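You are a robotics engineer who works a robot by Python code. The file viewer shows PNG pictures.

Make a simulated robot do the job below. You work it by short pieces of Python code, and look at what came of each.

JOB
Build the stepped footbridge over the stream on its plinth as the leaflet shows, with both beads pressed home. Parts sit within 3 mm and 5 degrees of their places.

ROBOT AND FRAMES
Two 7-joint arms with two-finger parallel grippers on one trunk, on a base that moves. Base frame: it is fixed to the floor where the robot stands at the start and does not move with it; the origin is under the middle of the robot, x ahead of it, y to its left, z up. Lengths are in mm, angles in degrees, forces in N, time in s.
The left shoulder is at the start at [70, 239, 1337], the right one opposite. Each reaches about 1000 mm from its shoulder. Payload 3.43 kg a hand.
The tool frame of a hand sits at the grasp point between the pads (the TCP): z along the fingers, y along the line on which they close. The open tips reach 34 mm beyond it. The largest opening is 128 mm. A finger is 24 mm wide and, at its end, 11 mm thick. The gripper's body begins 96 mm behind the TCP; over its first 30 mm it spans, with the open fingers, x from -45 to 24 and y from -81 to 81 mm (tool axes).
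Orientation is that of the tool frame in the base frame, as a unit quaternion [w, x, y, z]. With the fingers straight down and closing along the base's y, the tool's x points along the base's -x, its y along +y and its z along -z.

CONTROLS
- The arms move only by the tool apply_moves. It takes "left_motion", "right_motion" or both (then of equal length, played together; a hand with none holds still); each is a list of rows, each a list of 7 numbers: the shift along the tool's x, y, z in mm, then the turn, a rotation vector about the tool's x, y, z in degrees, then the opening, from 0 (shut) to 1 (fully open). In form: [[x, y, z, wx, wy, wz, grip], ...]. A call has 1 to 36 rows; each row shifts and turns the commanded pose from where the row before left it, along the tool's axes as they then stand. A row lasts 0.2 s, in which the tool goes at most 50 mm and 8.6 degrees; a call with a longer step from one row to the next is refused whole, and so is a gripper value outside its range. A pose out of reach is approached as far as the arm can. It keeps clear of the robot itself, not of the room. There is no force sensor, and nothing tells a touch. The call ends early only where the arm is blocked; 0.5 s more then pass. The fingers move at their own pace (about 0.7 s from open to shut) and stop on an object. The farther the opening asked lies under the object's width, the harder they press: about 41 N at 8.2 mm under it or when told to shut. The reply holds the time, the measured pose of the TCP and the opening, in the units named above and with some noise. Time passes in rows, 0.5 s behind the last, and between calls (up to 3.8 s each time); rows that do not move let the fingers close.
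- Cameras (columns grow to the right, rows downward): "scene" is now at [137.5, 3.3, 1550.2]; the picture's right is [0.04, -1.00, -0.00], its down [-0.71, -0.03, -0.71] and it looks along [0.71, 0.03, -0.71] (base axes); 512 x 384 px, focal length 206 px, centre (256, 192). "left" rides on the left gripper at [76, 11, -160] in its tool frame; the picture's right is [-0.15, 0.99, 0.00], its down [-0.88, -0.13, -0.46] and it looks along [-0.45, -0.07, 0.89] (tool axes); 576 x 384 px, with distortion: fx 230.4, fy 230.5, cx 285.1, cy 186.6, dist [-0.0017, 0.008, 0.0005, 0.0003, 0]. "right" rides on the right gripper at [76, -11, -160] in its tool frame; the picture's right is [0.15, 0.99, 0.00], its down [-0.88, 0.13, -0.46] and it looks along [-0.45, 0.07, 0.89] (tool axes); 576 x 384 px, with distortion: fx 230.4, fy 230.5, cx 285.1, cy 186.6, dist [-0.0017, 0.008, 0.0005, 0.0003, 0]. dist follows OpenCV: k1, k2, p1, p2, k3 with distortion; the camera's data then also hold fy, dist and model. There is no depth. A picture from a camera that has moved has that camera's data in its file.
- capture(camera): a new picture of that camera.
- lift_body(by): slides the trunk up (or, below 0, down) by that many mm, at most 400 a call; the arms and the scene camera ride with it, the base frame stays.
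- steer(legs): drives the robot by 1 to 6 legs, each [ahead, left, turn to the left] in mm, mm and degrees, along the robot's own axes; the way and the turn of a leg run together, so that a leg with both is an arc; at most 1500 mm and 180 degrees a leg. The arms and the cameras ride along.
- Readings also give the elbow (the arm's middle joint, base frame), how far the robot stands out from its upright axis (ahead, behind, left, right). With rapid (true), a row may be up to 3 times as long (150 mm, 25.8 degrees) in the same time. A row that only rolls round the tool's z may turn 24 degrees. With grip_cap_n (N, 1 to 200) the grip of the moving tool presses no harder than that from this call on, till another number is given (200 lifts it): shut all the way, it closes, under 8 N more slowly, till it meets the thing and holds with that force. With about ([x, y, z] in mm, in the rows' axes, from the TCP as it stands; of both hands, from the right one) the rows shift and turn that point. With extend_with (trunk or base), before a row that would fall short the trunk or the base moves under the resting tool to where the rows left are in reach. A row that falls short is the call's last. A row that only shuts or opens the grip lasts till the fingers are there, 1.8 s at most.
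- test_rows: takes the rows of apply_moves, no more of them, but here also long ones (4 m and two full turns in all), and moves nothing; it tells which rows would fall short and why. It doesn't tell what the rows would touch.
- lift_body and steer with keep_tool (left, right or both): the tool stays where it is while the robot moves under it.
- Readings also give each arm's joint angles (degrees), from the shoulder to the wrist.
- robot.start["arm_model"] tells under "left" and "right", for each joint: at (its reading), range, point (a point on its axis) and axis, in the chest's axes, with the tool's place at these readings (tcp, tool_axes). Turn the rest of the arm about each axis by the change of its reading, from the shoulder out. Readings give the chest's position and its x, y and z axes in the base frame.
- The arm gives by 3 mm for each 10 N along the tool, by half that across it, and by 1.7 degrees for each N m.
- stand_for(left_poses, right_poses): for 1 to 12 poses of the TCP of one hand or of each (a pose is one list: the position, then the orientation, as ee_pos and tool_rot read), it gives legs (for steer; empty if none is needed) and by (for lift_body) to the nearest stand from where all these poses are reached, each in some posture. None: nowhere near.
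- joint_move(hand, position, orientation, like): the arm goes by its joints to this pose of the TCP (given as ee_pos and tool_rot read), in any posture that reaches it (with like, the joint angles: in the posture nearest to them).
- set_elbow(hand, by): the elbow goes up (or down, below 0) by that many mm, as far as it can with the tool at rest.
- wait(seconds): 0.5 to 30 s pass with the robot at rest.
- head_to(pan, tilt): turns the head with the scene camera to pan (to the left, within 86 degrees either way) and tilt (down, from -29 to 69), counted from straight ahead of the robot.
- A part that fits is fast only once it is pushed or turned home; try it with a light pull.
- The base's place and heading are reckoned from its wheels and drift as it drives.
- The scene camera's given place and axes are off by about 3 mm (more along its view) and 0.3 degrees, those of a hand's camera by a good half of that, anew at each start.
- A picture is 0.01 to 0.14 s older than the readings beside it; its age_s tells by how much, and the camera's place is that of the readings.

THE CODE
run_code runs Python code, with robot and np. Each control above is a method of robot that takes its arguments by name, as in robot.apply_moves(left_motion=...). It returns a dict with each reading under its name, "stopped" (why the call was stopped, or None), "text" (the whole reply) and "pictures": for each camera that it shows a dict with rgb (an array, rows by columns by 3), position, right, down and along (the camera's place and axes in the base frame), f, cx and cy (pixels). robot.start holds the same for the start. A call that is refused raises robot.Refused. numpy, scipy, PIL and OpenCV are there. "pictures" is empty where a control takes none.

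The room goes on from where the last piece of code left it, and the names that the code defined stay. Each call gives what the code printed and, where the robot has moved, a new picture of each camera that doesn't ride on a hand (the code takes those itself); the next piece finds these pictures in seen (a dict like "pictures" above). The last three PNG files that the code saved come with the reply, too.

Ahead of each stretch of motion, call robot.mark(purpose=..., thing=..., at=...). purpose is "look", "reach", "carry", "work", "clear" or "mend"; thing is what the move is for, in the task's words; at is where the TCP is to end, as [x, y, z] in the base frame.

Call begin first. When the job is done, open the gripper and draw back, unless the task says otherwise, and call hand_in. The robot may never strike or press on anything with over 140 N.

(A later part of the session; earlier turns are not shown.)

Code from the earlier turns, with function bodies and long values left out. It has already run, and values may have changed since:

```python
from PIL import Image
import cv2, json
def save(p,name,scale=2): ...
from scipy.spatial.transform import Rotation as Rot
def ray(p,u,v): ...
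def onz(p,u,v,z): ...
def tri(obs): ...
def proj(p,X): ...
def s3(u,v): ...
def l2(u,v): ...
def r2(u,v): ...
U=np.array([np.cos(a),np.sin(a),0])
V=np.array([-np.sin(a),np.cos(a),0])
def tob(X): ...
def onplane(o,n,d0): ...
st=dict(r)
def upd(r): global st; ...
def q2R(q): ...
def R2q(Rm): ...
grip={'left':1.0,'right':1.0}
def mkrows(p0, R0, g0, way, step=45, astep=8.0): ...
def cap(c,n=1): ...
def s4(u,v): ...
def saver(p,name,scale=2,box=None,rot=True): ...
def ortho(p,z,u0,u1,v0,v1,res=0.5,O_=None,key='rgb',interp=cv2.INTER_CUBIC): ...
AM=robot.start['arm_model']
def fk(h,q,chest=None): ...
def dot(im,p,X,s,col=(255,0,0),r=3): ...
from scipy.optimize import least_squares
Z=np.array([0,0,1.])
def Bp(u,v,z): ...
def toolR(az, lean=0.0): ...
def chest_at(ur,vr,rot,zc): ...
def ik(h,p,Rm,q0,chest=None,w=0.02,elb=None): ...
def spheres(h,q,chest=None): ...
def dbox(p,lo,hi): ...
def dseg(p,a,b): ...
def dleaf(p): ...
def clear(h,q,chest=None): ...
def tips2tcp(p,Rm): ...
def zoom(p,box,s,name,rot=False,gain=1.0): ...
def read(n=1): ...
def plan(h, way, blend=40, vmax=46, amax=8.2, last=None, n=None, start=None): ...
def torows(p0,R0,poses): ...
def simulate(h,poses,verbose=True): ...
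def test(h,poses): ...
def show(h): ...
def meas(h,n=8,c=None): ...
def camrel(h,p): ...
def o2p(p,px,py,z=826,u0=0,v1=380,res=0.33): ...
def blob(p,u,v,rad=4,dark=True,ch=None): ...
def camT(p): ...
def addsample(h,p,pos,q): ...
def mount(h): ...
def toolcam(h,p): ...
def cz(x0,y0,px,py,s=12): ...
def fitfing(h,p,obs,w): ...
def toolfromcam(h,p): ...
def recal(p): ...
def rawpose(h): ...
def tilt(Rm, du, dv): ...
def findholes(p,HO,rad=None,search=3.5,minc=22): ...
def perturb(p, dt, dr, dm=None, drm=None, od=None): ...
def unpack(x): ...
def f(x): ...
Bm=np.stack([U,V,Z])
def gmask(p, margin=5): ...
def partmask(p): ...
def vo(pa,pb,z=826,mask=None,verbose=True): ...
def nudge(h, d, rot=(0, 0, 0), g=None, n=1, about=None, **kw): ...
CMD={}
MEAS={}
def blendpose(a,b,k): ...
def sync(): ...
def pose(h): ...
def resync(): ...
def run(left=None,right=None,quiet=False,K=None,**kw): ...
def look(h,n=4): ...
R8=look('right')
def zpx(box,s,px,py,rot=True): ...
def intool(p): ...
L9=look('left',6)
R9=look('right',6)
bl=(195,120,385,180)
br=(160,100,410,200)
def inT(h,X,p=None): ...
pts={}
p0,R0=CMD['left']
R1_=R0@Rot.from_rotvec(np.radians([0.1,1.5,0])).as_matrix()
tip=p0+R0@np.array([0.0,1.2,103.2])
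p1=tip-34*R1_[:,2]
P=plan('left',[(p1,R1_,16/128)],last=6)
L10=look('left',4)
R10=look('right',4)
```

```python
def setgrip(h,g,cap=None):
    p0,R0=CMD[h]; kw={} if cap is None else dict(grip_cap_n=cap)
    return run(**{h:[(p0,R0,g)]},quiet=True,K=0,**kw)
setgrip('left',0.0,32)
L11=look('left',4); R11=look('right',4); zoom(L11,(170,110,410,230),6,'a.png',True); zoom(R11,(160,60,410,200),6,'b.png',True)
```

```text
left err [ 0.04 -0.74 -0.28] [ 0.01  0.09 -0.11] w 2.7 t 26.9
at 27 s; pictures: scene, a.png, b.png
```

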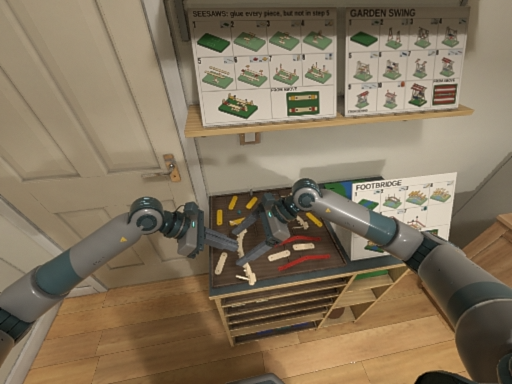

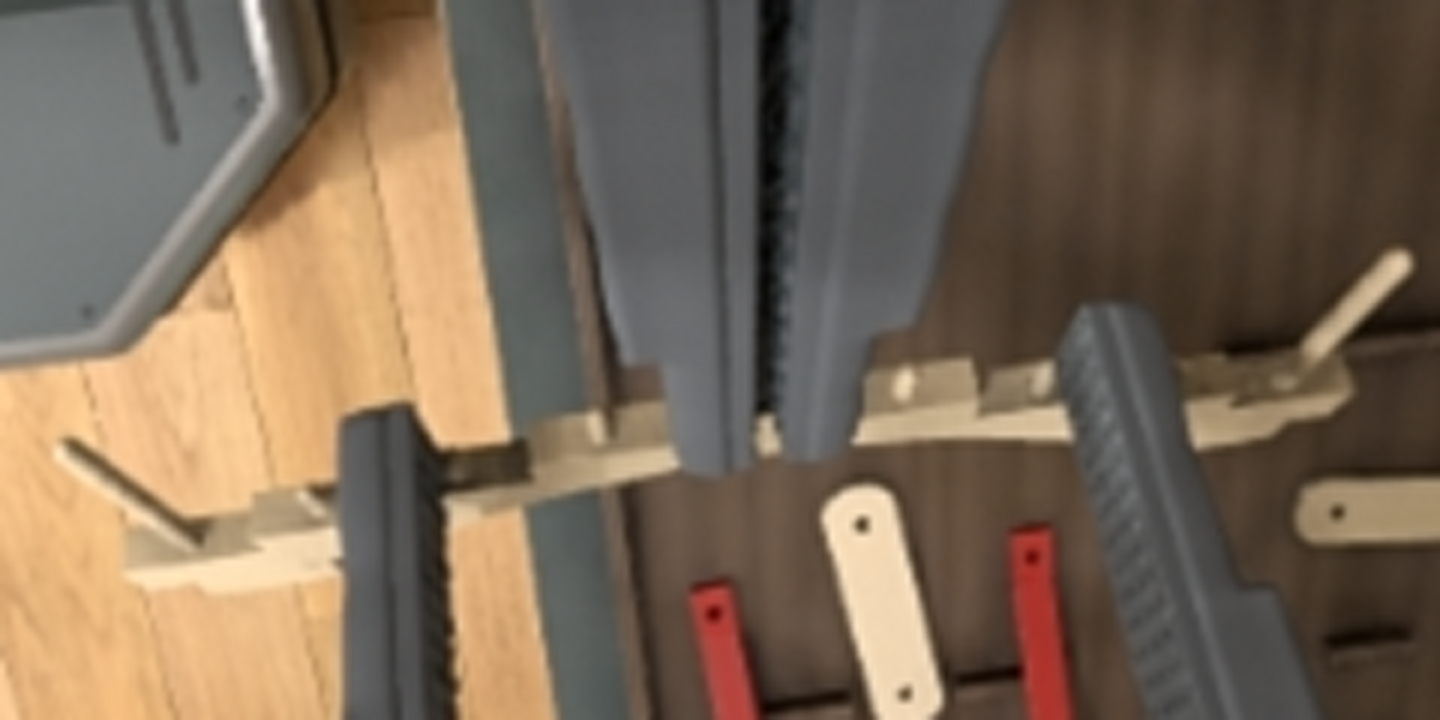

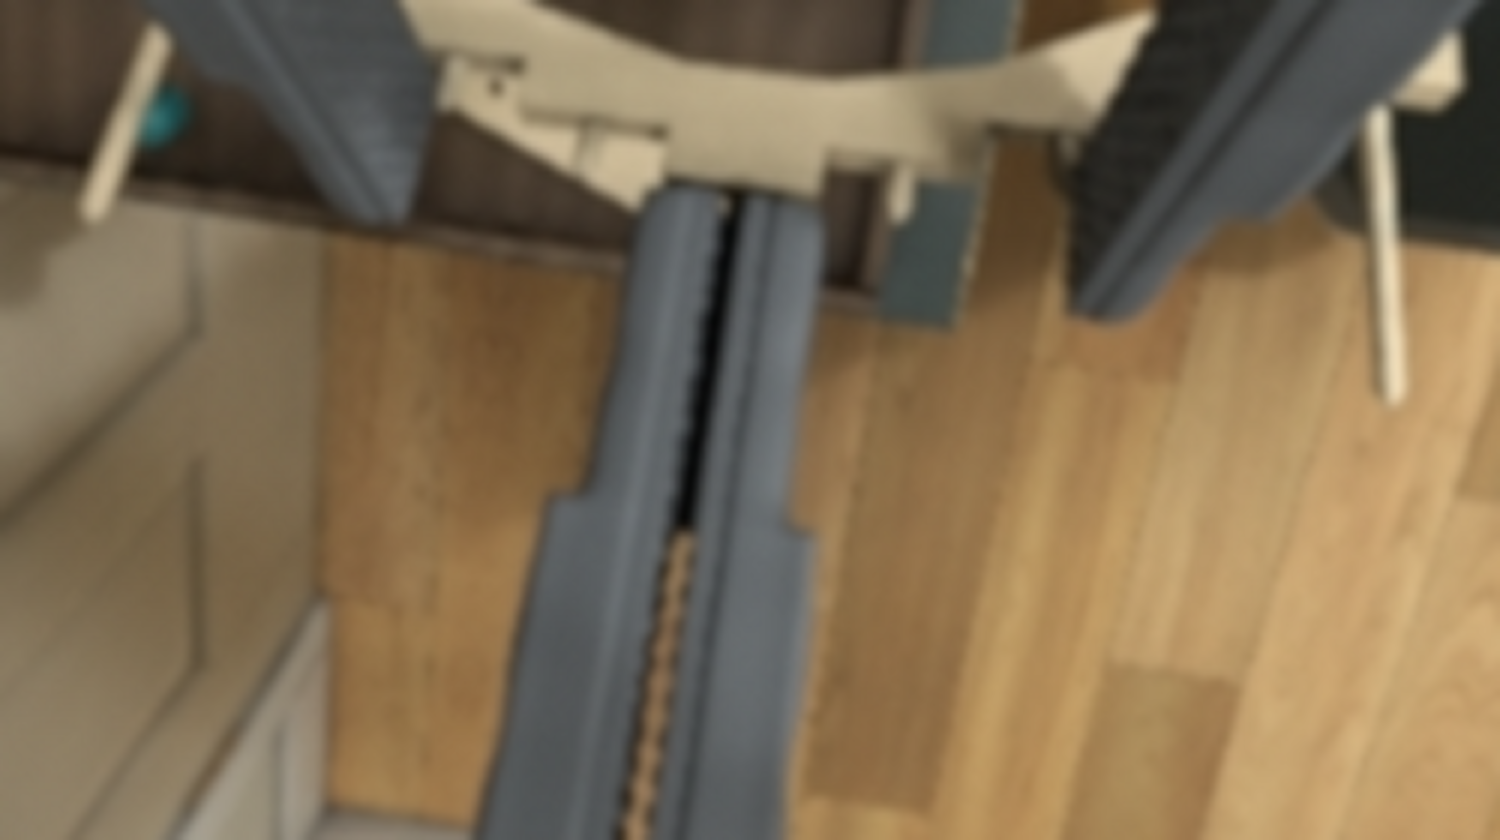

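```python
p0,R0=CMD['right']
robot.mark(purpose="reach",thing="second arch",at=list(Bp(388,320,862)))
grip['right']=112/128
P=[(p0,R0,112/128)]+plan('right',[(p0-55*R0[:,2],R0,None),(Bp(330,170,990),toolR(179,15),None),(Bp(425,290,932),toolR(178.6),None)],blend=30)
q,w=simulate('right',P); test('right',P)
```

```text
right 13 rows; end q [  65.   33.  -67.   63. -113.   88.  -63.] elbow [ 545.  -30. 1193.] {'shelf': (28, 'wrist', 10), 'leaf': (68, 'fore', 12), 'wall': (112, 'body', 12), 'bench': (187, 'body', 12)}
every row is in reach
at 27 s; pictures: scene
```

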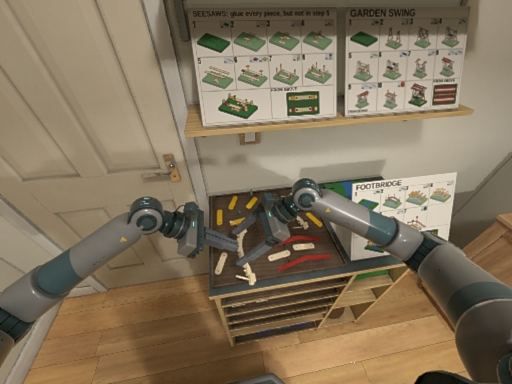

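```python
P=[(p0,R0,112/128)]+plan('right',[(p0-55*R0[:,2],R0,None),(Bp(330,160,985),toolR(179,15),None),(Bp(428,285,928),toolR(178.6),None)],blend=30)
run(right=P)
L12=look('left',6); R12=look('right',5); zoom(L12,(170,110,410,230),6,'a.png',True)
Image.fromarray(ortho(R12,832,260,540,170,470,0.27)).save('b.png')
```

```text
right err [-1.07 -0.34 -0.95] [ 0.07  0.18 -0.07] w 112.5 t 31.0
right tcp [427.4 284.8 927.4] tips [427.3 284.8 893.4] w 112.5 q [  64.   34.  -66.   65. -113.   88.  -62.] elbow [ 551.  -33. 1188.] {'shelf': (35, 'wrist'), 'leaf': (64, 'fore'), 'wall': (117, 'body'), 'bench': (183, 'body')}
at 31 s; pictures: scene, a.png, b.png
```

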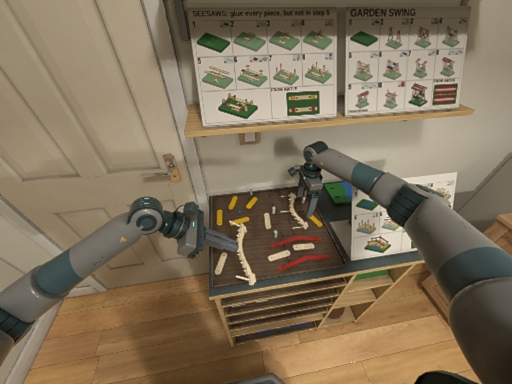

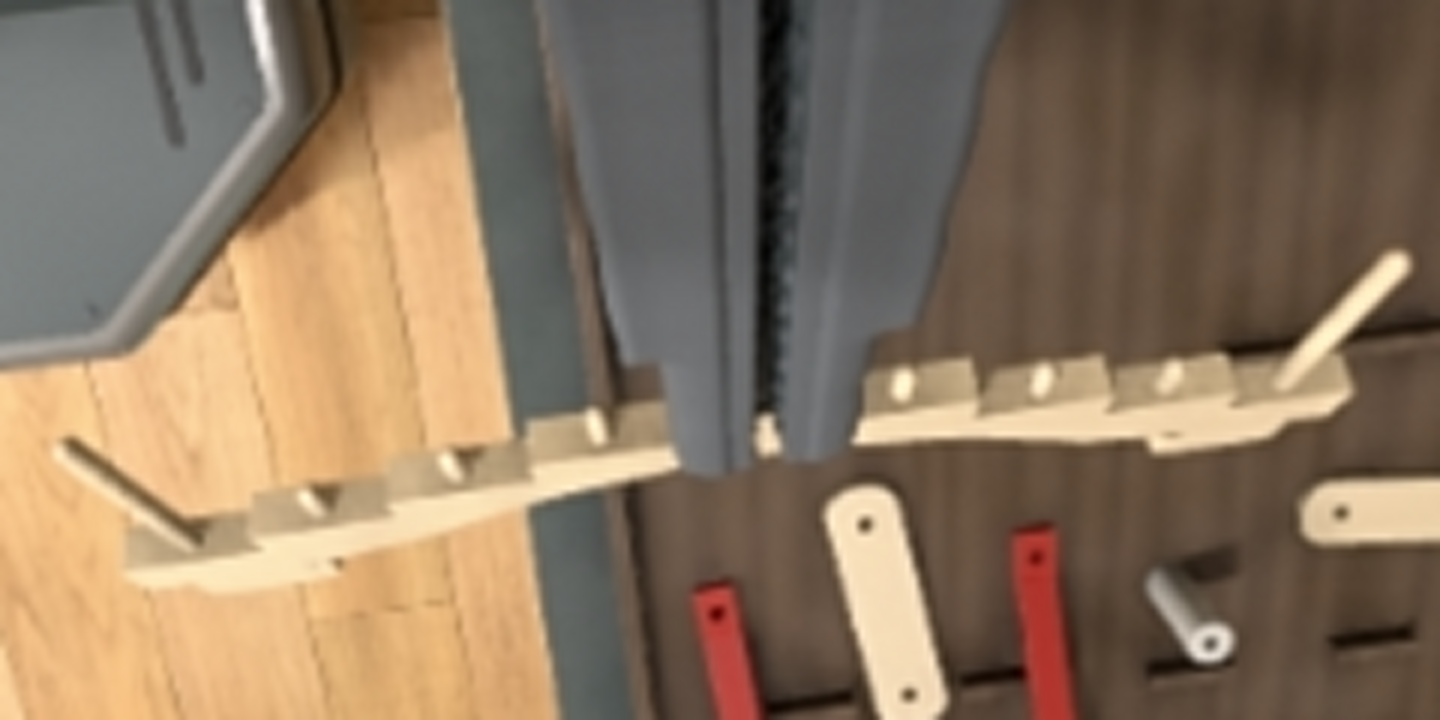

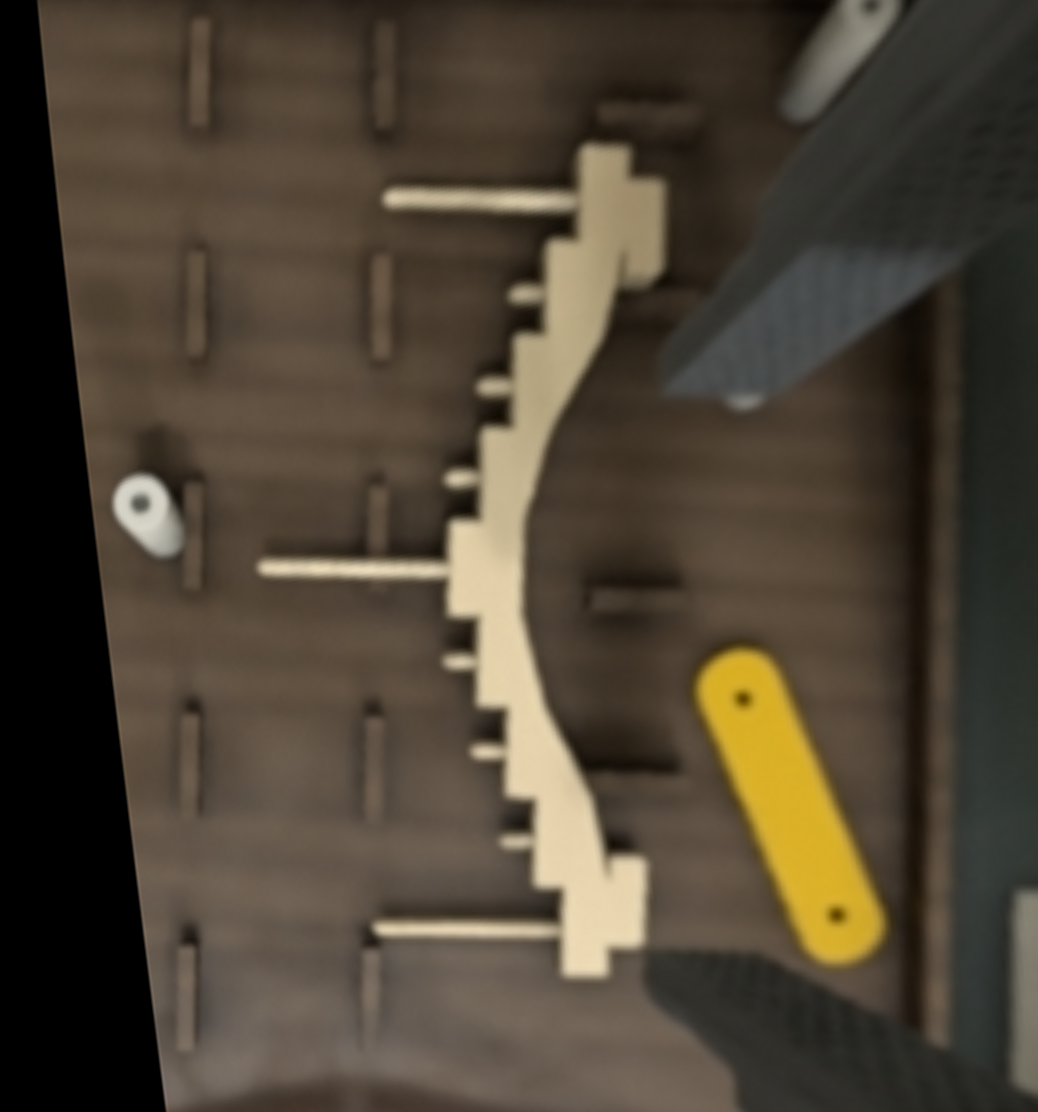

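```python
from scipy.ndimage import map_coordinates, gaussian_filter1d
def lin(p): return (np.clip(p['rgbf'],0,255)/255.)**2.2
def edge_find(img,pts,nrm,rng=2.5,minc=8):
    # bright inside, dark outside along nrm; returns offsets and strengths
    ts=np.arange(-rng-2,rng+2.01,0.25); tang=np.stack([-nrm[:,1],nrm[:,0]],1); prof=0
    for k in(-0.7,0,0.7):
        Q=pts[:,None,:]+ts[None,:,None]*nrm[:,None,:]+k*tang[:,None,:]
        prof=prof+map_coordinates(img,[Q[...,1],Q[...,0]],order=3,mode='nearest',prefilter=False)/3
    g=-gaussian_filter1d(prof,2.0,axis=1,order=1,mode='nearest')*4
    g2=np.where(np.abs(ts)[None]<=rng,g,-1e9); i=np.clip(g2.argmax(1),1,len(ts)-2); k=np.arange(len(pts))
    a,b,c=g[k,i-1],g[k,i],g[k,i+1]; den=a-2*b+c
    off=ts[i]+0.25*np.where(den<-1e-9,0.5*(a-c)/np.where(den<-1e-9,den,-1),0)
    ok=(b>minc)&(b>=a)&(b>=c)
    return off,b,ok
from scipy.ndimage import spline_filter
def prep(p,ch=(1/3,1/3,1/3)): return spline_filter(p['rgbf']@np.array(ch),3)
def normals(p,X,T,N):
    a=proj(p,X); t=proj(p,X+T)-a; nn=proj(p,X+N)-a
    n=np.stack([-t[:,1],t[:,0]],1); n/=np.linalg.norm(n,axis=1,keepdims=True)+1e-12
    n*=np.sign((n*nn).sum(1))[:,None]; return a,n
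AS=dict(p=24.,r=8.,h0=13.,t=8.,Lp=51.,lp=8.5,rp=1.9,tab0=76.,tab1=100.,td=10.,u0=24.,u1=22.,u2=15.5,u3=3.5)
def seg(a,b,N,step=3.0,trim=2.0):
    a=np.array(a,float);b=np.array(b,float);Ln=np.linalg.norm(b-a); n=max(1,int(round((Ln-2*trim)/step)))
    return a,b,np.array(N,float),n,trim
def arch_edges(S_,side,cam,tops=False):
    # side: +1/-1 face towards the camera; cam: camera in arch frame. returns X,T,N,kind
    p,r,h0,t=S_['p'],S_['r'],S_['h0'],S_['t']; y=side*t/2; E=[]
    def add(a,b,N,n,kind=0,tr=0.2):
        a=np.array(a,float);b=np.array(b,float);T=(b-a)/np.linalg.norm(b-a)
        for s in np.linspace(tr,1-tr,n) if n>1 else [0.5]: E.append((a+(b-a)*s,T,np.array(N,float),kind))
    for k in range(-4,5):
        z=h0+(4-abs(k))*r; x=k*p
        if not tops:
            add((x-11,y,z),(x-3,y,z),(0,0,1),2,0,0.3); add((x+3,y,z),(x+11,y,z),(0,0,1),2,0,0.3)
        else:
            add((x-11,-y,z),(x-3,-y,z),(0,-side,0),2,0,0.3); add((x+3,-y,z),(x+11,-y,z),(0,-side,0),2,0,0.3)
        for sg in((-1,1) if k==0 else (np.sign(k),)):
            if not tops: add((x+sg*p/2,y,z),(x+sg*p/2,y,z-(r if abs(k)<4 else h0)),(sg,0,0),2,0,0.35)
        Ln=S_['Lp'] if k%4==0 else S_['lp']
        d=np.array([x,0,0])-cam; m=np.array([d[1],-d[0],0]); m/=np.linalg.norm(m)
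        for sg in(-1,1):
            add(np.array([x,0,z+4])+sg*m*S_['rp'],np.array([x,0,z+Ln-3])+sg*m*S_['rp'],sg*m,10 if k%4==0 else 1,1,0.05)
        if not tops: add(np.array([x,0,z+Ln])-m,np.array([x,0,z+Ln])+m,(0,0,1),1,2)
    for sg in(-1,1):
        add((sg*S_['tab0'],y,-S_['td']),(sg*S_['tab1'],y,-S_['td']),(0,0,-1),6)
        add((sg*S_['tab0'],y,-S_['td']),(sg*S_['tab0'],y,0),(-sg,0,0),2,0,0.35)
        add((sg*S_['tab1'],y,-S_['td']),(sg*S_['tab1'],y,0),(sg,0,0),2,0,0.35)
        add((sg*S_['tab1'],y,0),(sg*4.5*p,y,0),(0,0,-1),1)
        us=[S_['u0'],S_['u1'],S_['u2'],S_['u3']]
        for i in range(3): add((sg*i*21.5,y,us[i]),(sg*(i+1)*21.5,y,us[i+1]),(0,0,-1),5,3)
    return [np.array([e[i] for e in E]) for i in range(4)]
def apply6(T,x):
    # x in the model's own axes
    return T[0]+T[1]@x[:3], T[1]@Rot.from_rotvec(np.radians(x[3:6])).as_matrix()
def fit_arch(groups,shape_keys=(),iters=(3,2,1.5,1.5),draw=None,tops=False,prior=(5,5,5,3,3,3)):
    # groups: list of dict(T=(o,R),pics=[...])
    global AS
    for rng in iters:
        data=[]
        for gi,g in enumerate(groups):
            for p in g['pics']:
                o,Ra=g['T']; cam=Ra.T@(p['position']-o); side=np.sign(cam[1])
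                X,T,N,kd=arch_edges(AS,side,cam,p.get('tops',False)); a,n=normals(p,X@Ra.T+o,T@Ra.T,N@Ra.T)
                m=gmask(p,2); ins=(a[:,0]>4)&(a[:,0]<571)&(a[:,1]>4)&(a[:,1]<379)
                ins&=m[np.clip(a[:,1].astype(int),0,383),np.clip(a[:,0].astype(int),0,575)]>0
                off,b,ok=edge_find(prep(p,p.get('ch',(1/3,1/3,1/3))),a,n,rng); ok&=ins
                data.append((gi,p,side,cam,ok,(a+off[:,None]*n)[ok],n[ok],kd[ok]))
        def f(x):
            S_=dict(AS); 
            for i,k in enumerate(shape_keys): S_[k]+=x[6*len(groups)+len(data)+i]
            e=[]
            for di,(gi,p,side,cam,ok,tg,n,kd) in enumerate(data):
                o,Ra=apply6(groups[gi]['T'],x[6*gi:6*gi+6]); X=arch_edges(S_,side,cam,p.get('tops',False))[0][ok]
                e.append((((proj(p,X@Ra.T+o)-tg)*n).sum(1)+x[6*len(groups)+di])/np.where(kd==3,0.5,0.25))
            e.append(x[:6*len(groups)]/np.tile(prior,len(groups))); e.append(x[6*len(groups):6*len(groups)+len(data)]/0.3); e.append(x[6*len(groups)+len(data):]/3)
            return np.concatenate(e)
        s=least_squares(f,np.zeros(6*len(groups)+len(data)+len(shape_keys)),loss='soft_l1',max_nfev=15)
        for gi,g in enumerate(groups): g['T']=apply6(g['T'],s.x[6*gi:6*gi+6])
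        for i,k in enumerate(shape_keys): AS[k]+=s.x[6*len(groups)+len(data)+i]
    sd=np.sqrt(np.diag(np.linalg.inv(s.jac.T@s.jac)))
    with np.printoptions(precision=2): print('n',[int(d[4].sum()) for d in data],'med',np.median(np.abs(s.fun))*0.25,'bias',s.x[6*len(groups):6*len(groups)+len(data)],'sd',sd[:6*len(groups)])
    return data
def draw_pts(p,A,box,s,name,rot=True,B=None,gain=1.0):
    im=cv2.resize(p['rgbf'][box[1]:box[3],box[0]:box[2]].astype(np.float32),None,fx=s,fy=s,interpolation=cv2.INTER_CUBIC)
    im=np.ascontiguousarray((255*(np.clip(im,0,255)/255)**(1/gain)).astype(np.uint8))
    for P_,col in((A,(255,0,0)),(B,(0,90,255))):
        if P_ is None: continue
        for u,v in P_: cv2.circle(im,(int(round((u-box[0]+.5)*s-.5)),int(round((v-box[1]+.5)*s-.5))),2,col,-1)
    Image.fromarray(im[::-1,::-1] if rot else im).save(name)
def draw_arch(p,T,box,s,name):
    o,Ra=T; cam=Ra.T@(p['position']-o); X=arch_edges(AS,np.sign(cam[1]),cam,p.get('tops',False))[0]; draw_pts(p,proj(p,X@Ra.T+o),box,s,name)
def frame(xdir,zdir):
    z=zdir/np.linalg.norm(zdir); x=xdir-z*(xdir@z); x/=np.linalg.norm(x); return np.stack([x,np.cross(z,x),z],1)
def dirv(a): return np.cos(np.radians(a))*U+np.sin(np.radians(a))*V
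# second arch in the tray; first arch in the right hand (tool frame)
T8=intool(R8); T8['Rt']=np.eye(3); T8['tcp']=np.zeros(3)
gA=dict(T=(Bp(424.5,315.5,836),frame(dirv(88.6),dirv(178.6))),pics=[R12])
gB=dict(T=(np.array([-44.,-0.3,30]),frame(np.array([0,1.,0]),np.array([1.,0,0]))),pics=[T8])
d=fit_arch([gA,gB],('r','h0','Lp','lp','rp','tab0','tab1','td','u0','u1','u2','u3'),iters=(3,3,2,1.5))
print({k:round(float(v),2) for k,v in AS.items()})
with np.printoptions(precision=3): print(tob(gA['T'][0]),Bm@gA['T'][1]); print(gB['T'])
draw_arch(R12,gA['T'],(200,30,450,180),6,'a.png'); draw_arch(T8,gB['T'],(160,90,410,210),6,'b.png')
```

```text
n [187, 108] med 0.11565273753450594 bias [0.31 0.22] sd [0.05 0.33 0.29 0.43 0.04 0.1  0.09 0.6  0.32 0.76 0.08 0.12]
{'p': 24.0, 'r': 7.98, 'h0': 12.2, 't': 8.0, 'Lp': 49.78, 'lp': 8.2, 'rp': 1.72, 'tab0': 75.31, 'tab1': 99.7, 'td': 9.43, 'u0': 25.97, 'u1': 23.45, 'u2': 15.26, 'u3': 2.74}
[424.037 314.918 836.187] [[ 0.011 -0.019 -1.   ]
 [ 0.999  0.046  0.01 ]
 [ 0.046 -0.999  0.02 ]]
(array([-43.286,   0.016,  30.455]), array([[ 0.   ,  0.003,  1.   ],
       [ 1.   , -0.002, -0.   ],
       [ 0.002,  1.   , -0.003]]))
at 31 s; pictures: a.png, b.png
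```

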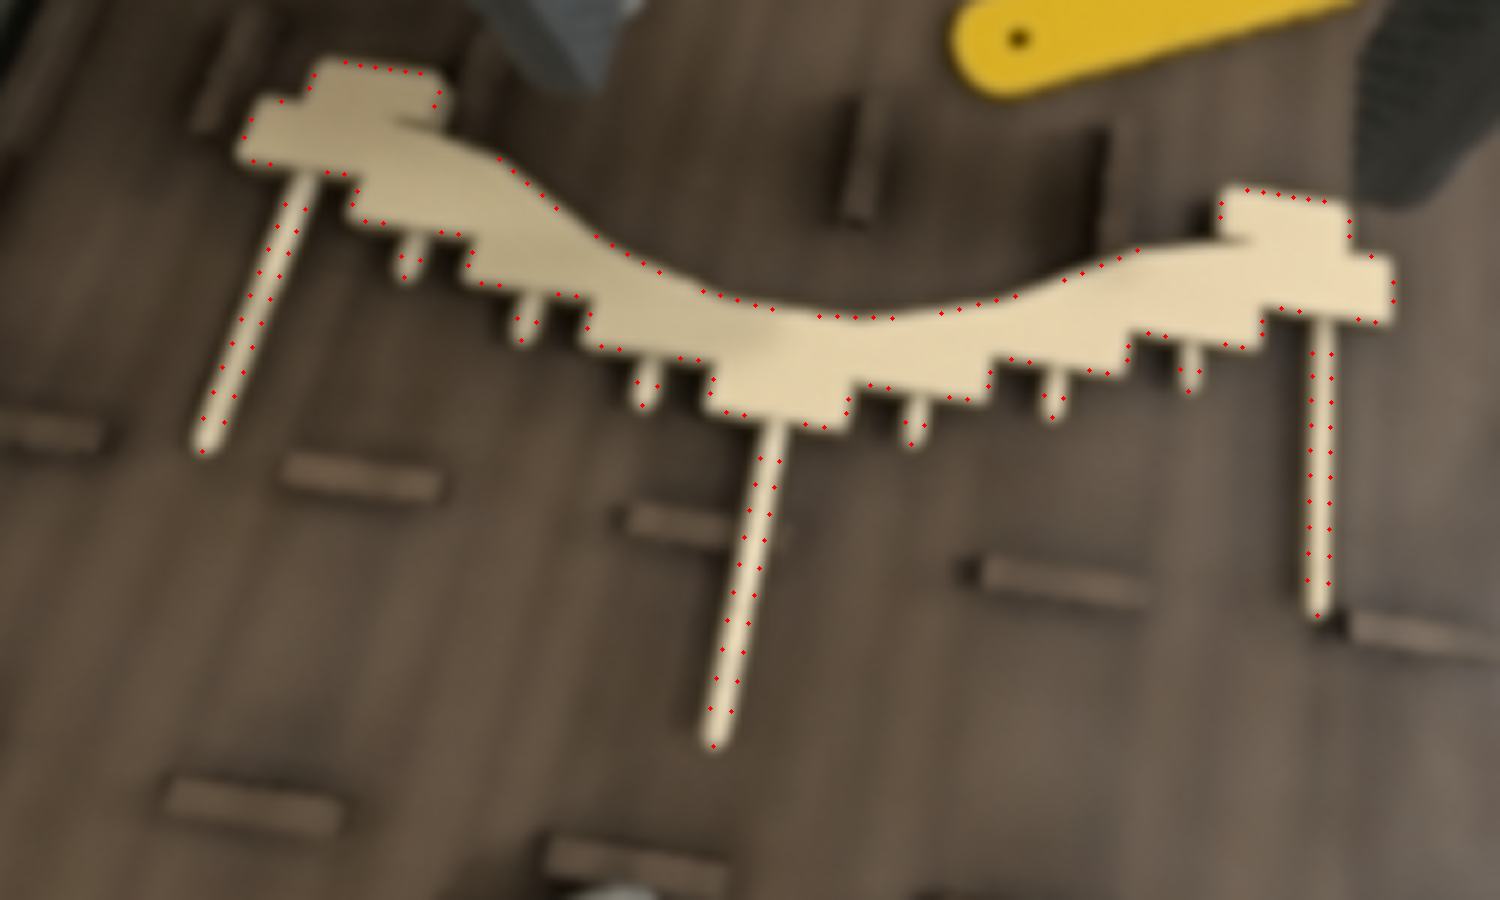

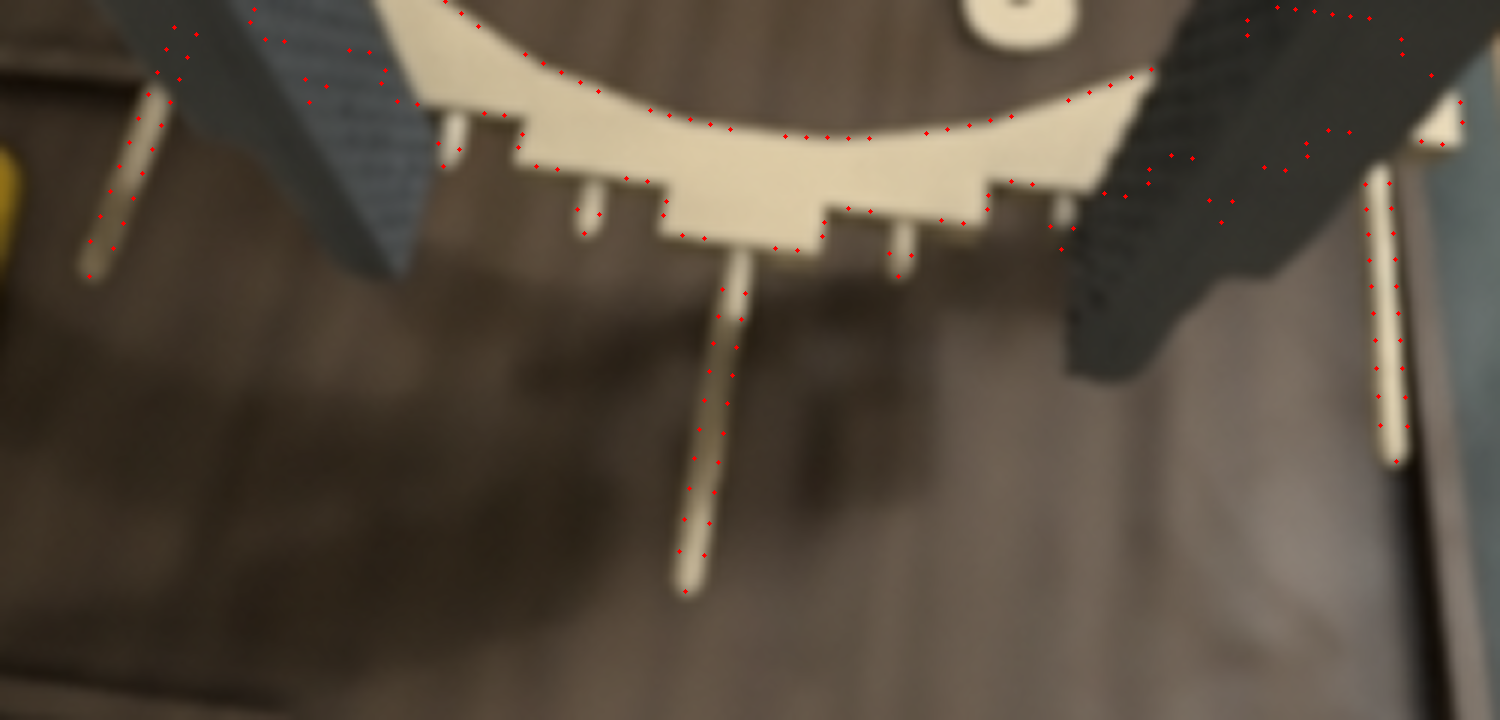

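```python
o,Ra=gA['T']
Rg=np.stack([Ra[:,2],Ra[:,0],Ra[:,1]],1); print(np.linalg.det(Rg),Bm@Rg[:,2])
pg=o-Rg@np.array([-42.6,0,29.2])
P=plan('right',[(pg-42*Rg[:,2],Rg,None),(pg-10*Rg[:,2],Rg,None)],blend=15,last=8)
simulate('right',P)
run(right=P,K=0.5)
R13=look('right',4); g13=dict(T=gA['T'],pics=[R13]); fit_arch([g13]); 
def relT(p,T): return p['Rt'].T@(T[0]-p['tcp']),p['Rt'].T@T[1]
with np.printoptions(precision=3): print(relT(R13,g13['T']))
draw_arch(R13,g13['T'],(160,90,410,230),6,'a.png')
```

```text
1.0000000000000002 [-0.  0. -1.]
right 5 rows; end q [  62.   26.  -67.   55. -116.   81.  -65.] elbow [ 499.  -16. 1168.] {'shelf': (39, 'wrist', 0), 'leaf': (65, 'fore', 0), 'wall': (93, 'body', 4), 'bench': (128, 'body', 4)}
right err [ 0.87 -0.72  0.97] [ 0.03 -0.03 -0.2 ] w 112.5 t 32.6
right tcp [382.6 313.2 876.7] tips [382.  314.8 842.7] w 112.5 q [  63.   26.  -68.   55. -115.   80.  -64.] elbow [ 499.  -15. 1170.] {'shelf': (83, 'wrist'), 'leaf': (67, 'fore'), 'wall': (93, 'body'), 'bench': (130, 'body')}
n [112] med 0.13879447128484818 bias [0.28] sd [0.08 0.42 0.11 0.49 0.07 0.14]
(array([-42.6 ,   0.01,  40.93]), array([[ 0.004,  0.013,  1.   ],
       [ 1.   , -0.001, -0.004],
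       [ 0.001,  1.   , -0.013]]))
at 33 s; pictures: scene, a.png
```

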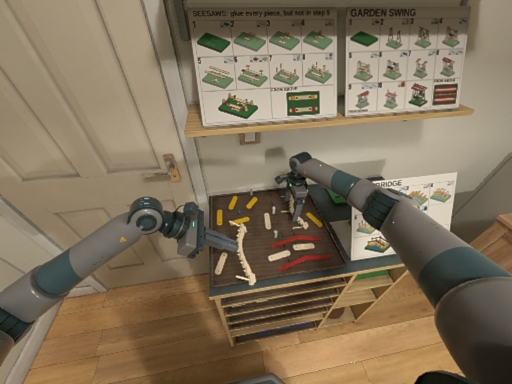

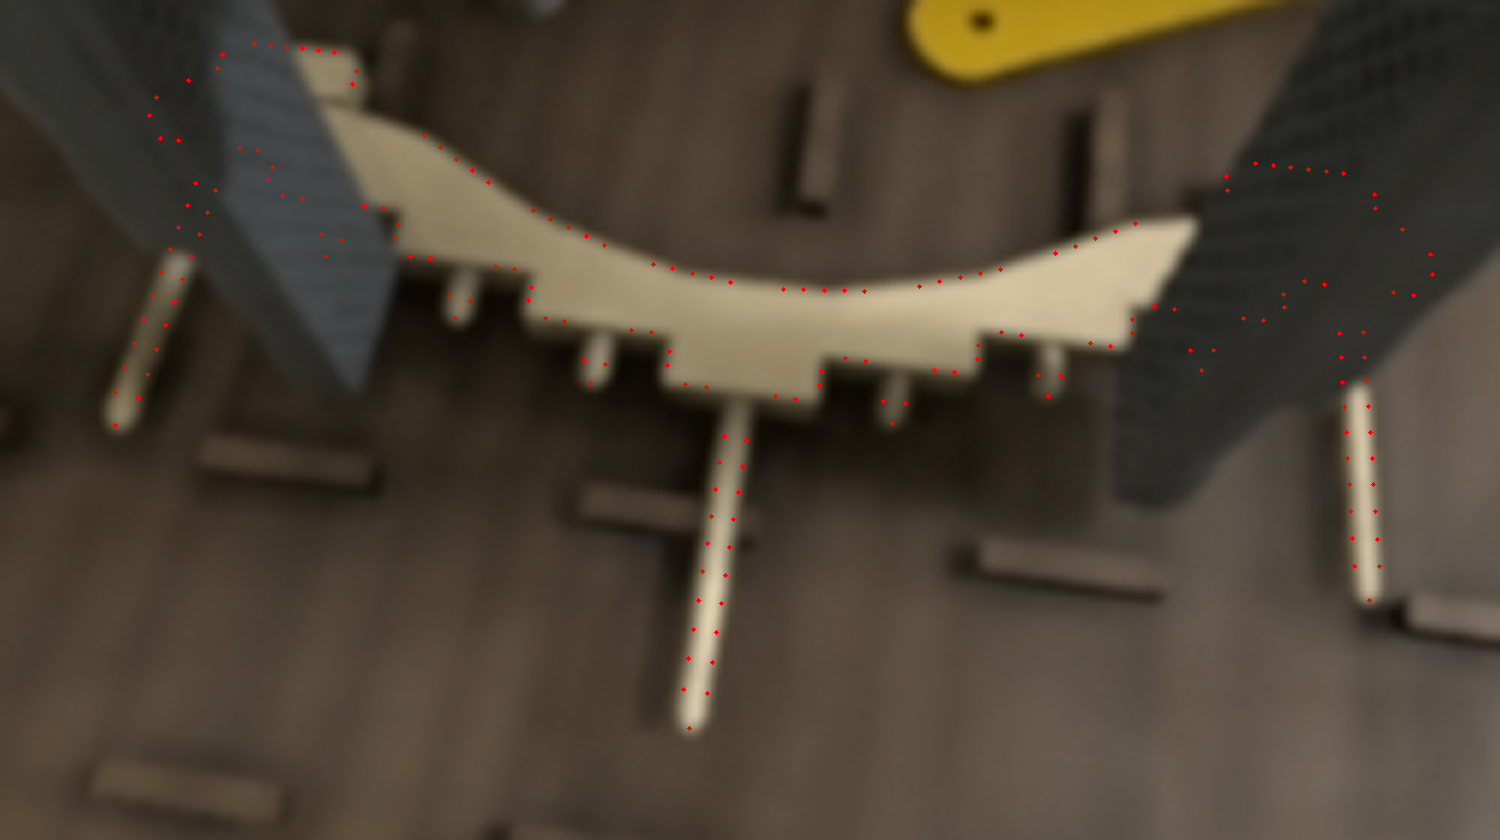

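```python
p0,R0=CMD['right']; p1=p0+R0@np.array([0.3,0,11.0])
run(right=[(p0+0.65*(p1-p0),R0,110/128),(p1,R0,108/128),(p1,R0,0.7)],K=0,quiet=True)
if 96<st['right_width']<101:
    robot.mark(purpose="carry",thing="second arch, to the left hand",at=list(Bp(370,240,925)))
    run(right=plan('right',[(p1+45*Z,R0,None),(Bp(372,255,928),R0,None)],blend=20))
R14=look('right',4); g14=dict(T=(R14['tcp']+R14['Rt']@np.array([-42.9,0,29.8]),R14['Rt']@gB['T'][1]),pics=[R14]); fit_arch([g14])
with np.printoptions(precision=3): print(relT(R14,g14['T']))
A2R=relT(R14,g14['T'])
draw_arch(R14,g14['T'],(160,90,410,230),6,'a.png')
WALLV=512
tests={'archF':((741,432,900),-90,0),'archN':((741,367,900),-90,0),'Y9':((837,400,856),-90,0),'Y9hi':((837,400,912),-90,0),'C8':((813,400,866),0,0),'Ymid':((741,400,945),-90,-0),'C2':((669,400,866),0,0),'slvR':((837,432,915),45,30),'slvRn':((837,367,865),45,30),'bead':((741,432,950),45,30),'rail':((741,432,945),0,30),
 'pY2':((55,343,828),-3,0),'pY3':((125,434,828),-114,0),'pC1':((49,113,828),-23,0),'pC2':((273,103,828),-81,0),'pC4':((388,130,828),-92,0),'prail':((360,65,855),0,30),'pS1':((222,465,835),60,30),'pS3':((281,197,835),45,30),'pB1':((40,245,835),45,30)}
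for stand in [(560,-335,-35,1337),(600,-335,-30,1300)]:
    ch=chest_at(*stand); print(stand,'shoulder',tob(fk('left',AM['left']['at'],ch)[2][1]))
    for n,(tp,az,le) in tests.items():
        Rm=toolR(az,le); p=tips2tcp(Bp(*tp),Rm)
        q,e=ik('left',p,Rm,np.array([55,45,-55,85,-105,75,-25+az]),ch,elb=1165)
        print('  ',n,np.round(q),round(e,1),tob(fk('left',q,ch)[2][3]).round(),{k:v for k,v in clear('left',q,ch).items() if v[0]<45})
```

```text
right err [-0.97  1.77  0.36] [-0.06 -0.06 -0.1 ] w 98.6 t 34.3
right err [-1.2  -0.33  1.98] [ 0.06 -0.06 -0.14] w 98.6 t 35.8
right tcp [371.3 254.8 929.2] tips [370.7 256.4 895.2] w 98.6 q [  61.   35.  -66.   78. -115.   88.  -52.] elbow [ 555.  -47. 1172.] {'shelf': (50, 'wrist'), 'leaf': (89, 'fore'), 'wall': (151, 'body'), 'bench': (181, 'body')}
n [106] med 0.1829524107905255 bias [0.05] sd [0.1  0.59 0.12 0.72 0.09 0.13]
(array([-43.163,  -0.233,  29.135]), array([[ 0.   , -0.003,  1.   ],
       [ 1.   ,  0.001, -0.   ],
       [-0.001,  1.   ,  0.003]]))
(560, -335, -35, 1337) shoulder [ 406.  -137.2 1337.6]
   archF [  61.   29.  -58.   65. -119.   93. -117.] 0.0 [ 454.  254. 1166.] {'shelf': (30, 'wrist'), 'wall': (32, 'wrist')}
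   archN [  60.   34.  -65.   81. -115.   93. -104.] 0.0 [ 422.  256. 1165.] {'shelf': (30, 'wrist')}
   Y9 [  64.   17.  -66.   51. -119.   86. -115.] 0.0 [ 547.  230. 1166.] {'leaf': (22, 'elbow')}
   Y9hi [  63.   17.  -55.   56. -126.   96. -115.] 0.0 [ 544.  232. 1167.] {'shelf': (18, 'wrist'), 'leaf': (25, 'elbow')}
   C8 [  63.   21.  -66.   57. -118.   88.  -23.] 0.0 [ 516.  241. 1165.] {'shelf': (39, 'elbow'), 'leaf': (32, 'elbow'), 'wall': (4, 'body')}
   Ymid [  60.   31.  -54.   76. -119.  101. -111.] 0.0 [ 439.  255. 1166.] {'shelf': (-15, 'wrist')}
   C2 [  57.   41.  -66.   80. -114.   87.  -21.] 0.0 [ 365.  254. 1165.] {'shelf': (32, 'elbow'), 'wall': (4, 'body')}
   slvR [  60.   35.  -70.   85. -133.   66.   40.] 0.0 [ 414.  256. 1164.] {'shelf': (32, 'elbow')}
   slvRn [  61.   35.  -83.   92. -139.   62.   55.] 0.0 [ 410.  255. 1163.] {'shelf': (33, 'upper'), 'leaf': (7, 'body')}
   bead [  54.   46.  -60.   99. -131.   71.   37.] 0.0 [ 320.  247. 1165.] {'shelf': (16, 'wrist')}
   rail [  53.   46.  -53.   82. -101.   68.  -30.] 0.0 [ 323.  247. 1165.] {'shelf': (21, 'wrist'), 'wall': (-28, 'body')}
   pY2 [ 114.  102. -147.   77.  -88.   57.  -81.] 0.8 [  28.   59. 1282.] {}
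   pY3 [  51.   86.  -90.   77.  -91.   51. -172.] 42.1 [  84.  145. 1301.] {'shelf': (-2, 'fore'), 'wall': (31, 'body')}
   pC1 [ 117.  144. -126.  110. -117.   80. -103.] 0.0 [  19. -216. 1169.] {}
   pC2 [  94.  104. -147.  135. -134.   56.  -91.] 0.3 [  14.   35. 1304.] {}
   pC4 [ -22.   68.  -14.  136. -131.   82. -100.] 0.0 [  65.   60. 1167.] {}
   prail [  91.  114. -147.  134. -115.   27.  -36.] 0.8 [ -11.  -40. 1308.] {}
   pS1 [ -28.   64.   17.   86. -108.   46.   -9.] 0.0 [  55.   39. 1164.] {}
   pS3 [ 119.  138. -145.  125. -122.   47.  -11.] 0.0 [  13. -172. 1168.] {}
   pB1 [-66. 106. -51.  86. -96. -58.  14.] 0.3 [ 117.  180. 1357.] {'shelf': (40, 'fore')}
(600, -335, -30, 1300) shoulder [ 429.4 -151.4 1300.6]
   archF [  67.   29.  -67.   68. -112.   93. -116.] 0.0 [ 453.  256. 1165.] {'shelf': (30, 'wrist'), 'wall': (32, 'wrist')}
   archN [  67.   33.  -72.   83. -109.   93. -104.] 0.0 [ 422.  256. 1164.] {'shelf': (30, 'wrist')}
   Y9 [  70.   18.  -76.   56. -110.   85. -113.] 0.0 [ 541.  240. 1164.] {'shelf': (40, 'elbow'), 'leaf': (26, 'elbow')}
   Y9hi [  69.   18.  -65.   60. -116.   95. -113.] 0.0 [ 539.  242. 1166.] {'shelf': (18, 'wrist'), 'leaf': (28, 'elbow')}
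   C8 [  69.   21.  -75.   62. -110.   87.  -22.] 0.0 [ 513.  247. 1164.] {'shelf': (36, 'elbow'), 'leaf': (36, 'elbow'), 'wall': (4, 'body')}
   Ymid [  67.   31.  -62.   78. -113.  101. -110.] 0.0 [ 439.  256. 1166.] {'shelf': (-15, 'wrist')}
   C2 [  65.   41.  -74.   82. -108.   87.  -21.] 0.0 [ 367.  251. 1164.] {'shelf': (34, 'elbow'), 'wall': (4, 'body')}
   slvR [  67.   35.  -77.   88. -128.   66.   41.] 0.0 [ 414.  255. 1163.] {'shelf': (33, 'elbow')}
   slvRn [  68.   35.  -88.   96. -134.   62.   55.] 0.0 [ 410.  255. 1162.] {'shelf': (34, 'upper'), 'leaf': (7, 'body')}
   bead [  62.   46.  -67.  100. -125.   70.   36.] 0.0 [ 322.  241. 1164.] {'shelf': (16, 'wrist')}
   rail [ 62.  46. -62.  82. -95.  68. -31.] 0.0 [ 326.  243. 1164.] {'shelf': (21, 'wrist'), 'wall': (-28, 'body')}
   pY2 [ 118.   97. -147.   74.  -85.   61.  -86.] 0.4 [  50.   45. 1259.] {}
   pY3 [  93.   83. -130.   78.  -91.   53. -172.] 54.6 [ 101.  125. 1285.] {'shelf': (15, 'fore'), 'wall': (38, 'body')}
   pC1 [ 113.  136. -124.  108. -111.   80. -104.] 0.0 [  26. -217. 1169.] {}
   pC2 [ 117.  120. -147.  135. -123.   78. -115.] 0.3 [  19. -103. 1184.] {}
   pC4 [ -20.   73.  -12.  137. -125.   81. -103.] 0.0 [  69.   41. 1167.] {}
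   prail [ 113.  132. -141.  135. -100.   61.  -56.] 0.0 [  23. -194. 1168.] {}
   pS1 [ -22.   71.    9.   84. -100.   46.  -12.] 0.0 [  67.   36. 1164.] {}
   pS3 [ 115.  130. -140.  125. -115.   46.  -13.] 0.0 [  21. -177. 1168.] {}
   pB1 [ 117.  130. -126.   84.  -78.   59.  -64.] 0.0 [  22. -165. 1166.] {}
at 36 s; pictures: scene, a.png
```

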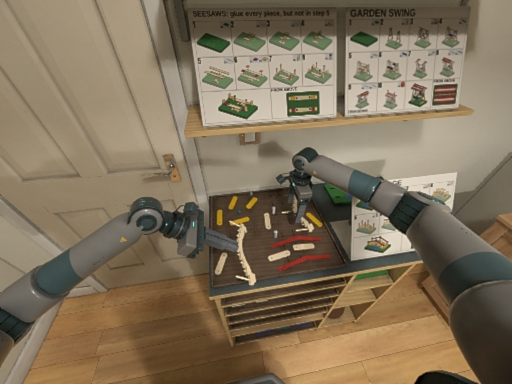

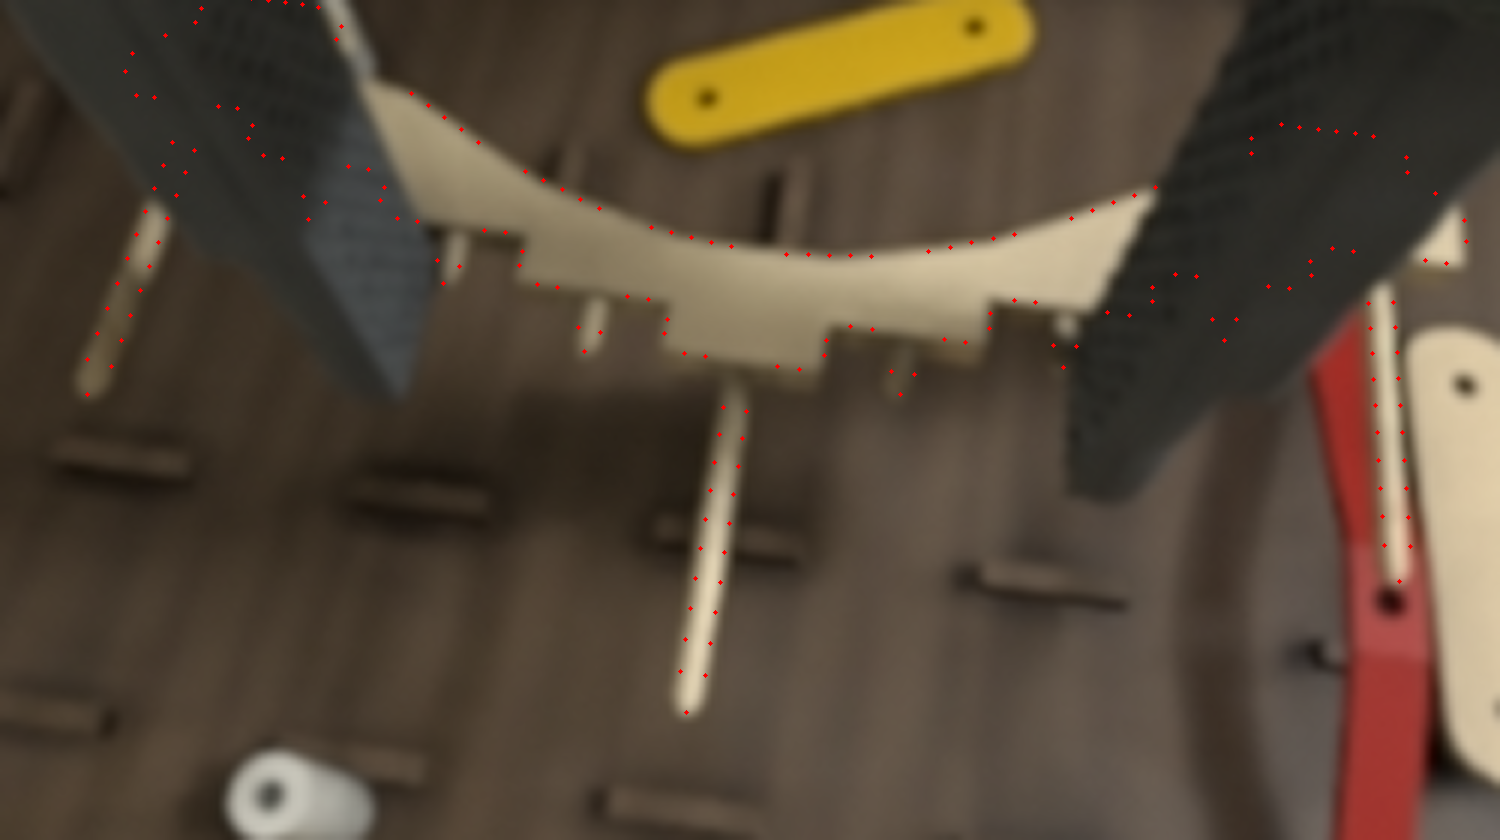

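```python
print('room corner',tob(onz(*s4(185,893),0)),tob(onz(*s4(60,1152),0)))
x,y,hd=st['robot x, y, heading']; rb=tob([x,y,0]); print(rb,hd-60.3)
ST2=np.array([580,-345.]); ROT2=-30
def from2(u,v):
    a=np.radians(-(ROT2-(hd-60.3))); d=np.array([u,v])-ST2
    return rb[:2]+np.array([[np.cos(a),-np.sin(a)],[np.sin(a),np.cos(a)]])@d
lp=from2(385,180); print(lp)
RLc=toolR(-60); RRc=toolR(180,45)
PL=plan('left',[(Bp(lp[0],lp[1],1005),RLc,None)])
PR=plan('right',[(Bp(340,150,985),toolR(180,12),None),(tips2tcp(Bp(215,-55,1075),RRc),RRc,None)])
n=max(len(PL),len(PR)); 
PL=plan('left',[(Bp(lp[0],lp[1],1005),RLc,None)],n=n)
PR=plan('right',[(Bp(340,150,985),toolR(180,12),None),(tips2tcp(Bp(215,-55,1075),RRc),RRc,None)],n=n)
simulate('left',PL); simulate('right',PR)
print(robot.test_rows(left_motion=torows(*pose('left'),PL),right_motion=torows(*pose('right'),PR))['text'])
print([round(float(np.linalg.norm(a[0]-b[0]))) for a,b in zip(PL,PR)])
```

```text
room corner [-1158.4   527.9     0. ] [-1155.3    63.6     0. ]
[  90.3 -442.9    0. ] -0.5999999999999943
[-337.3  -81.2]
left 12 rows; end q [  42.   87.  -60.  136. -105.   79. -100.] elbow [-571. -319. 1314.] {'shelf': (184, 'body', 0), 'leaf': (539, 'body', 0), 'wall': (353, 'body', 0), 'bench': (242, 'body', 0)}
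right 12 rows; end q [ 41.  60. -45. 141. -88.  65. -23.] elbow [ 695. -206. 1180.] {'shelf': (52, 'wrist', 0), 'leaf': (94, 'fore', 0), 'wall': (171, 'body', 0), 'bench': (189, 'body', 0)}
every row is in reach
[365, 377, 395, 416, 437, 459, 483, 509, 536, 561, 576, 585]
at 36 s; pictures: scene
```

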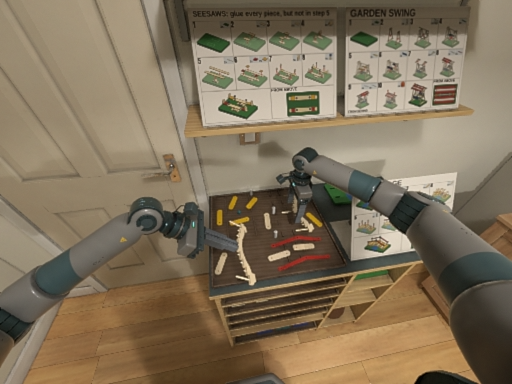

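```python
robot.mark(purpose="carry",thing="both arches, to the plinth",at=list(Bp(385,180,1005)))
run(left=PL,right=PR)
r=upd(robot.steer(legs=[[226,-452,-29.4]])); print(r['text'])
x,y,hd=st['robot x, y, heading']; print(tob([x,y,0]),hd-60.3)
resync(); show('left'); show('right')
L15=look('left',4); R15=look('right',4); saver(L15,'a.png'); saver(R15,'b.png')
```

```text
left err [ 0.83  0.64 -1.49] [-0.04 -0.19 -0.13] w 2.7 t 39.6
left tcp [-336.8  -80.8 1004.1] tips [-336.8  -80.8  970.1] w 2.7 q [  40.   86.  -58.  136. -105.   79. -100.] elbow [-569. -318. 1310.] {'shelf': (416, 'body'), 'leaf': (822, 'body'), 'wall': (517, 'body'), 'bench': (373, 'body')}
right err [ 0.47 -2.6  -1.26] [-0.15 -0.   -0.22] w 98.6 t 39.6
right tcp [ 239.3  -56.6 1098.3] tips [ 215.3  -56.5 1074.2] w 98.6 q [ 39.  60. -44. 141. -88.  65. -23.] elbow [ 697. -212. 1175.] {'shelf': (260, 'body'), 'leaf': (263, 'body'), 'wall': (467, 'body'), 'bench': (310, 'body')}
time_s: 43.0
left_ee_pos: [811.4, -25.9, 1003.9]
left_tool_rot: [0.0, -0.502, 0.865, -0.001]
left_width: 2.7
left_joint angles: [40.4, 86.6, -58.4, 135.8, -104.9, 79.2, -99.8]
left_elbow: [484.9, 54.2, 1309.9]
right_ee_pos: [1123.7, -510.7, 1097.7]
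right_tool_rot: [-0.332, 0.461, 0.801, 0.19]
right_width: 98.6
right_joint angles: [39.3, 60.4, -43.8, 140.6, -88.1, 65.0, -23.3]
right_elbow: [1218.9, -983.4, 1177.9]
trunk travel left (down, up): [-820.0, 120.0]
robot x, y, heading: [718.3, -578.3, 30.0]
stands out: [453.0, 299.0, 741.0, 680.0]
chest position: [720.5, -576.6, 1340.1]
chest axes: [[0.8663, 0.4995, -0.0026], [-0.4995, 0.8663, 0.0], [0.0022, 0.0013, 1.0]]
head pan, tilt: [-10.0, 42.1]
[ 587.2 -344.6    0. ] -30.299999999999997
left tcp [ 393.6  181.4 1003.8] tips [393.7 181.3 969.8] w 2.7 q [  40.   87.  -58.  136. -105.   79. -100.] elbow [  71.   89. 1310.] {'shelf': (72, 'wrist'), 'leaf': (60, 'body'), 'wall': (285, 'wrist'), 'bench': (258, 'body')}
right tcp [ 905.5  -84.8 1097.6] tips [ 884.7  -72.8 1073.5] w 98.6 q [ 39.  60. -44. 141. -88.  65. -23.] elbow [1223. -449. 1178.] {'shelf': (340, 'body'), 'leaf': (244, 'body'), 'wall': (549, 'body'), 'bench': (317, 'body')}
at 43 s; pictures: scene, a.png, b.png
```

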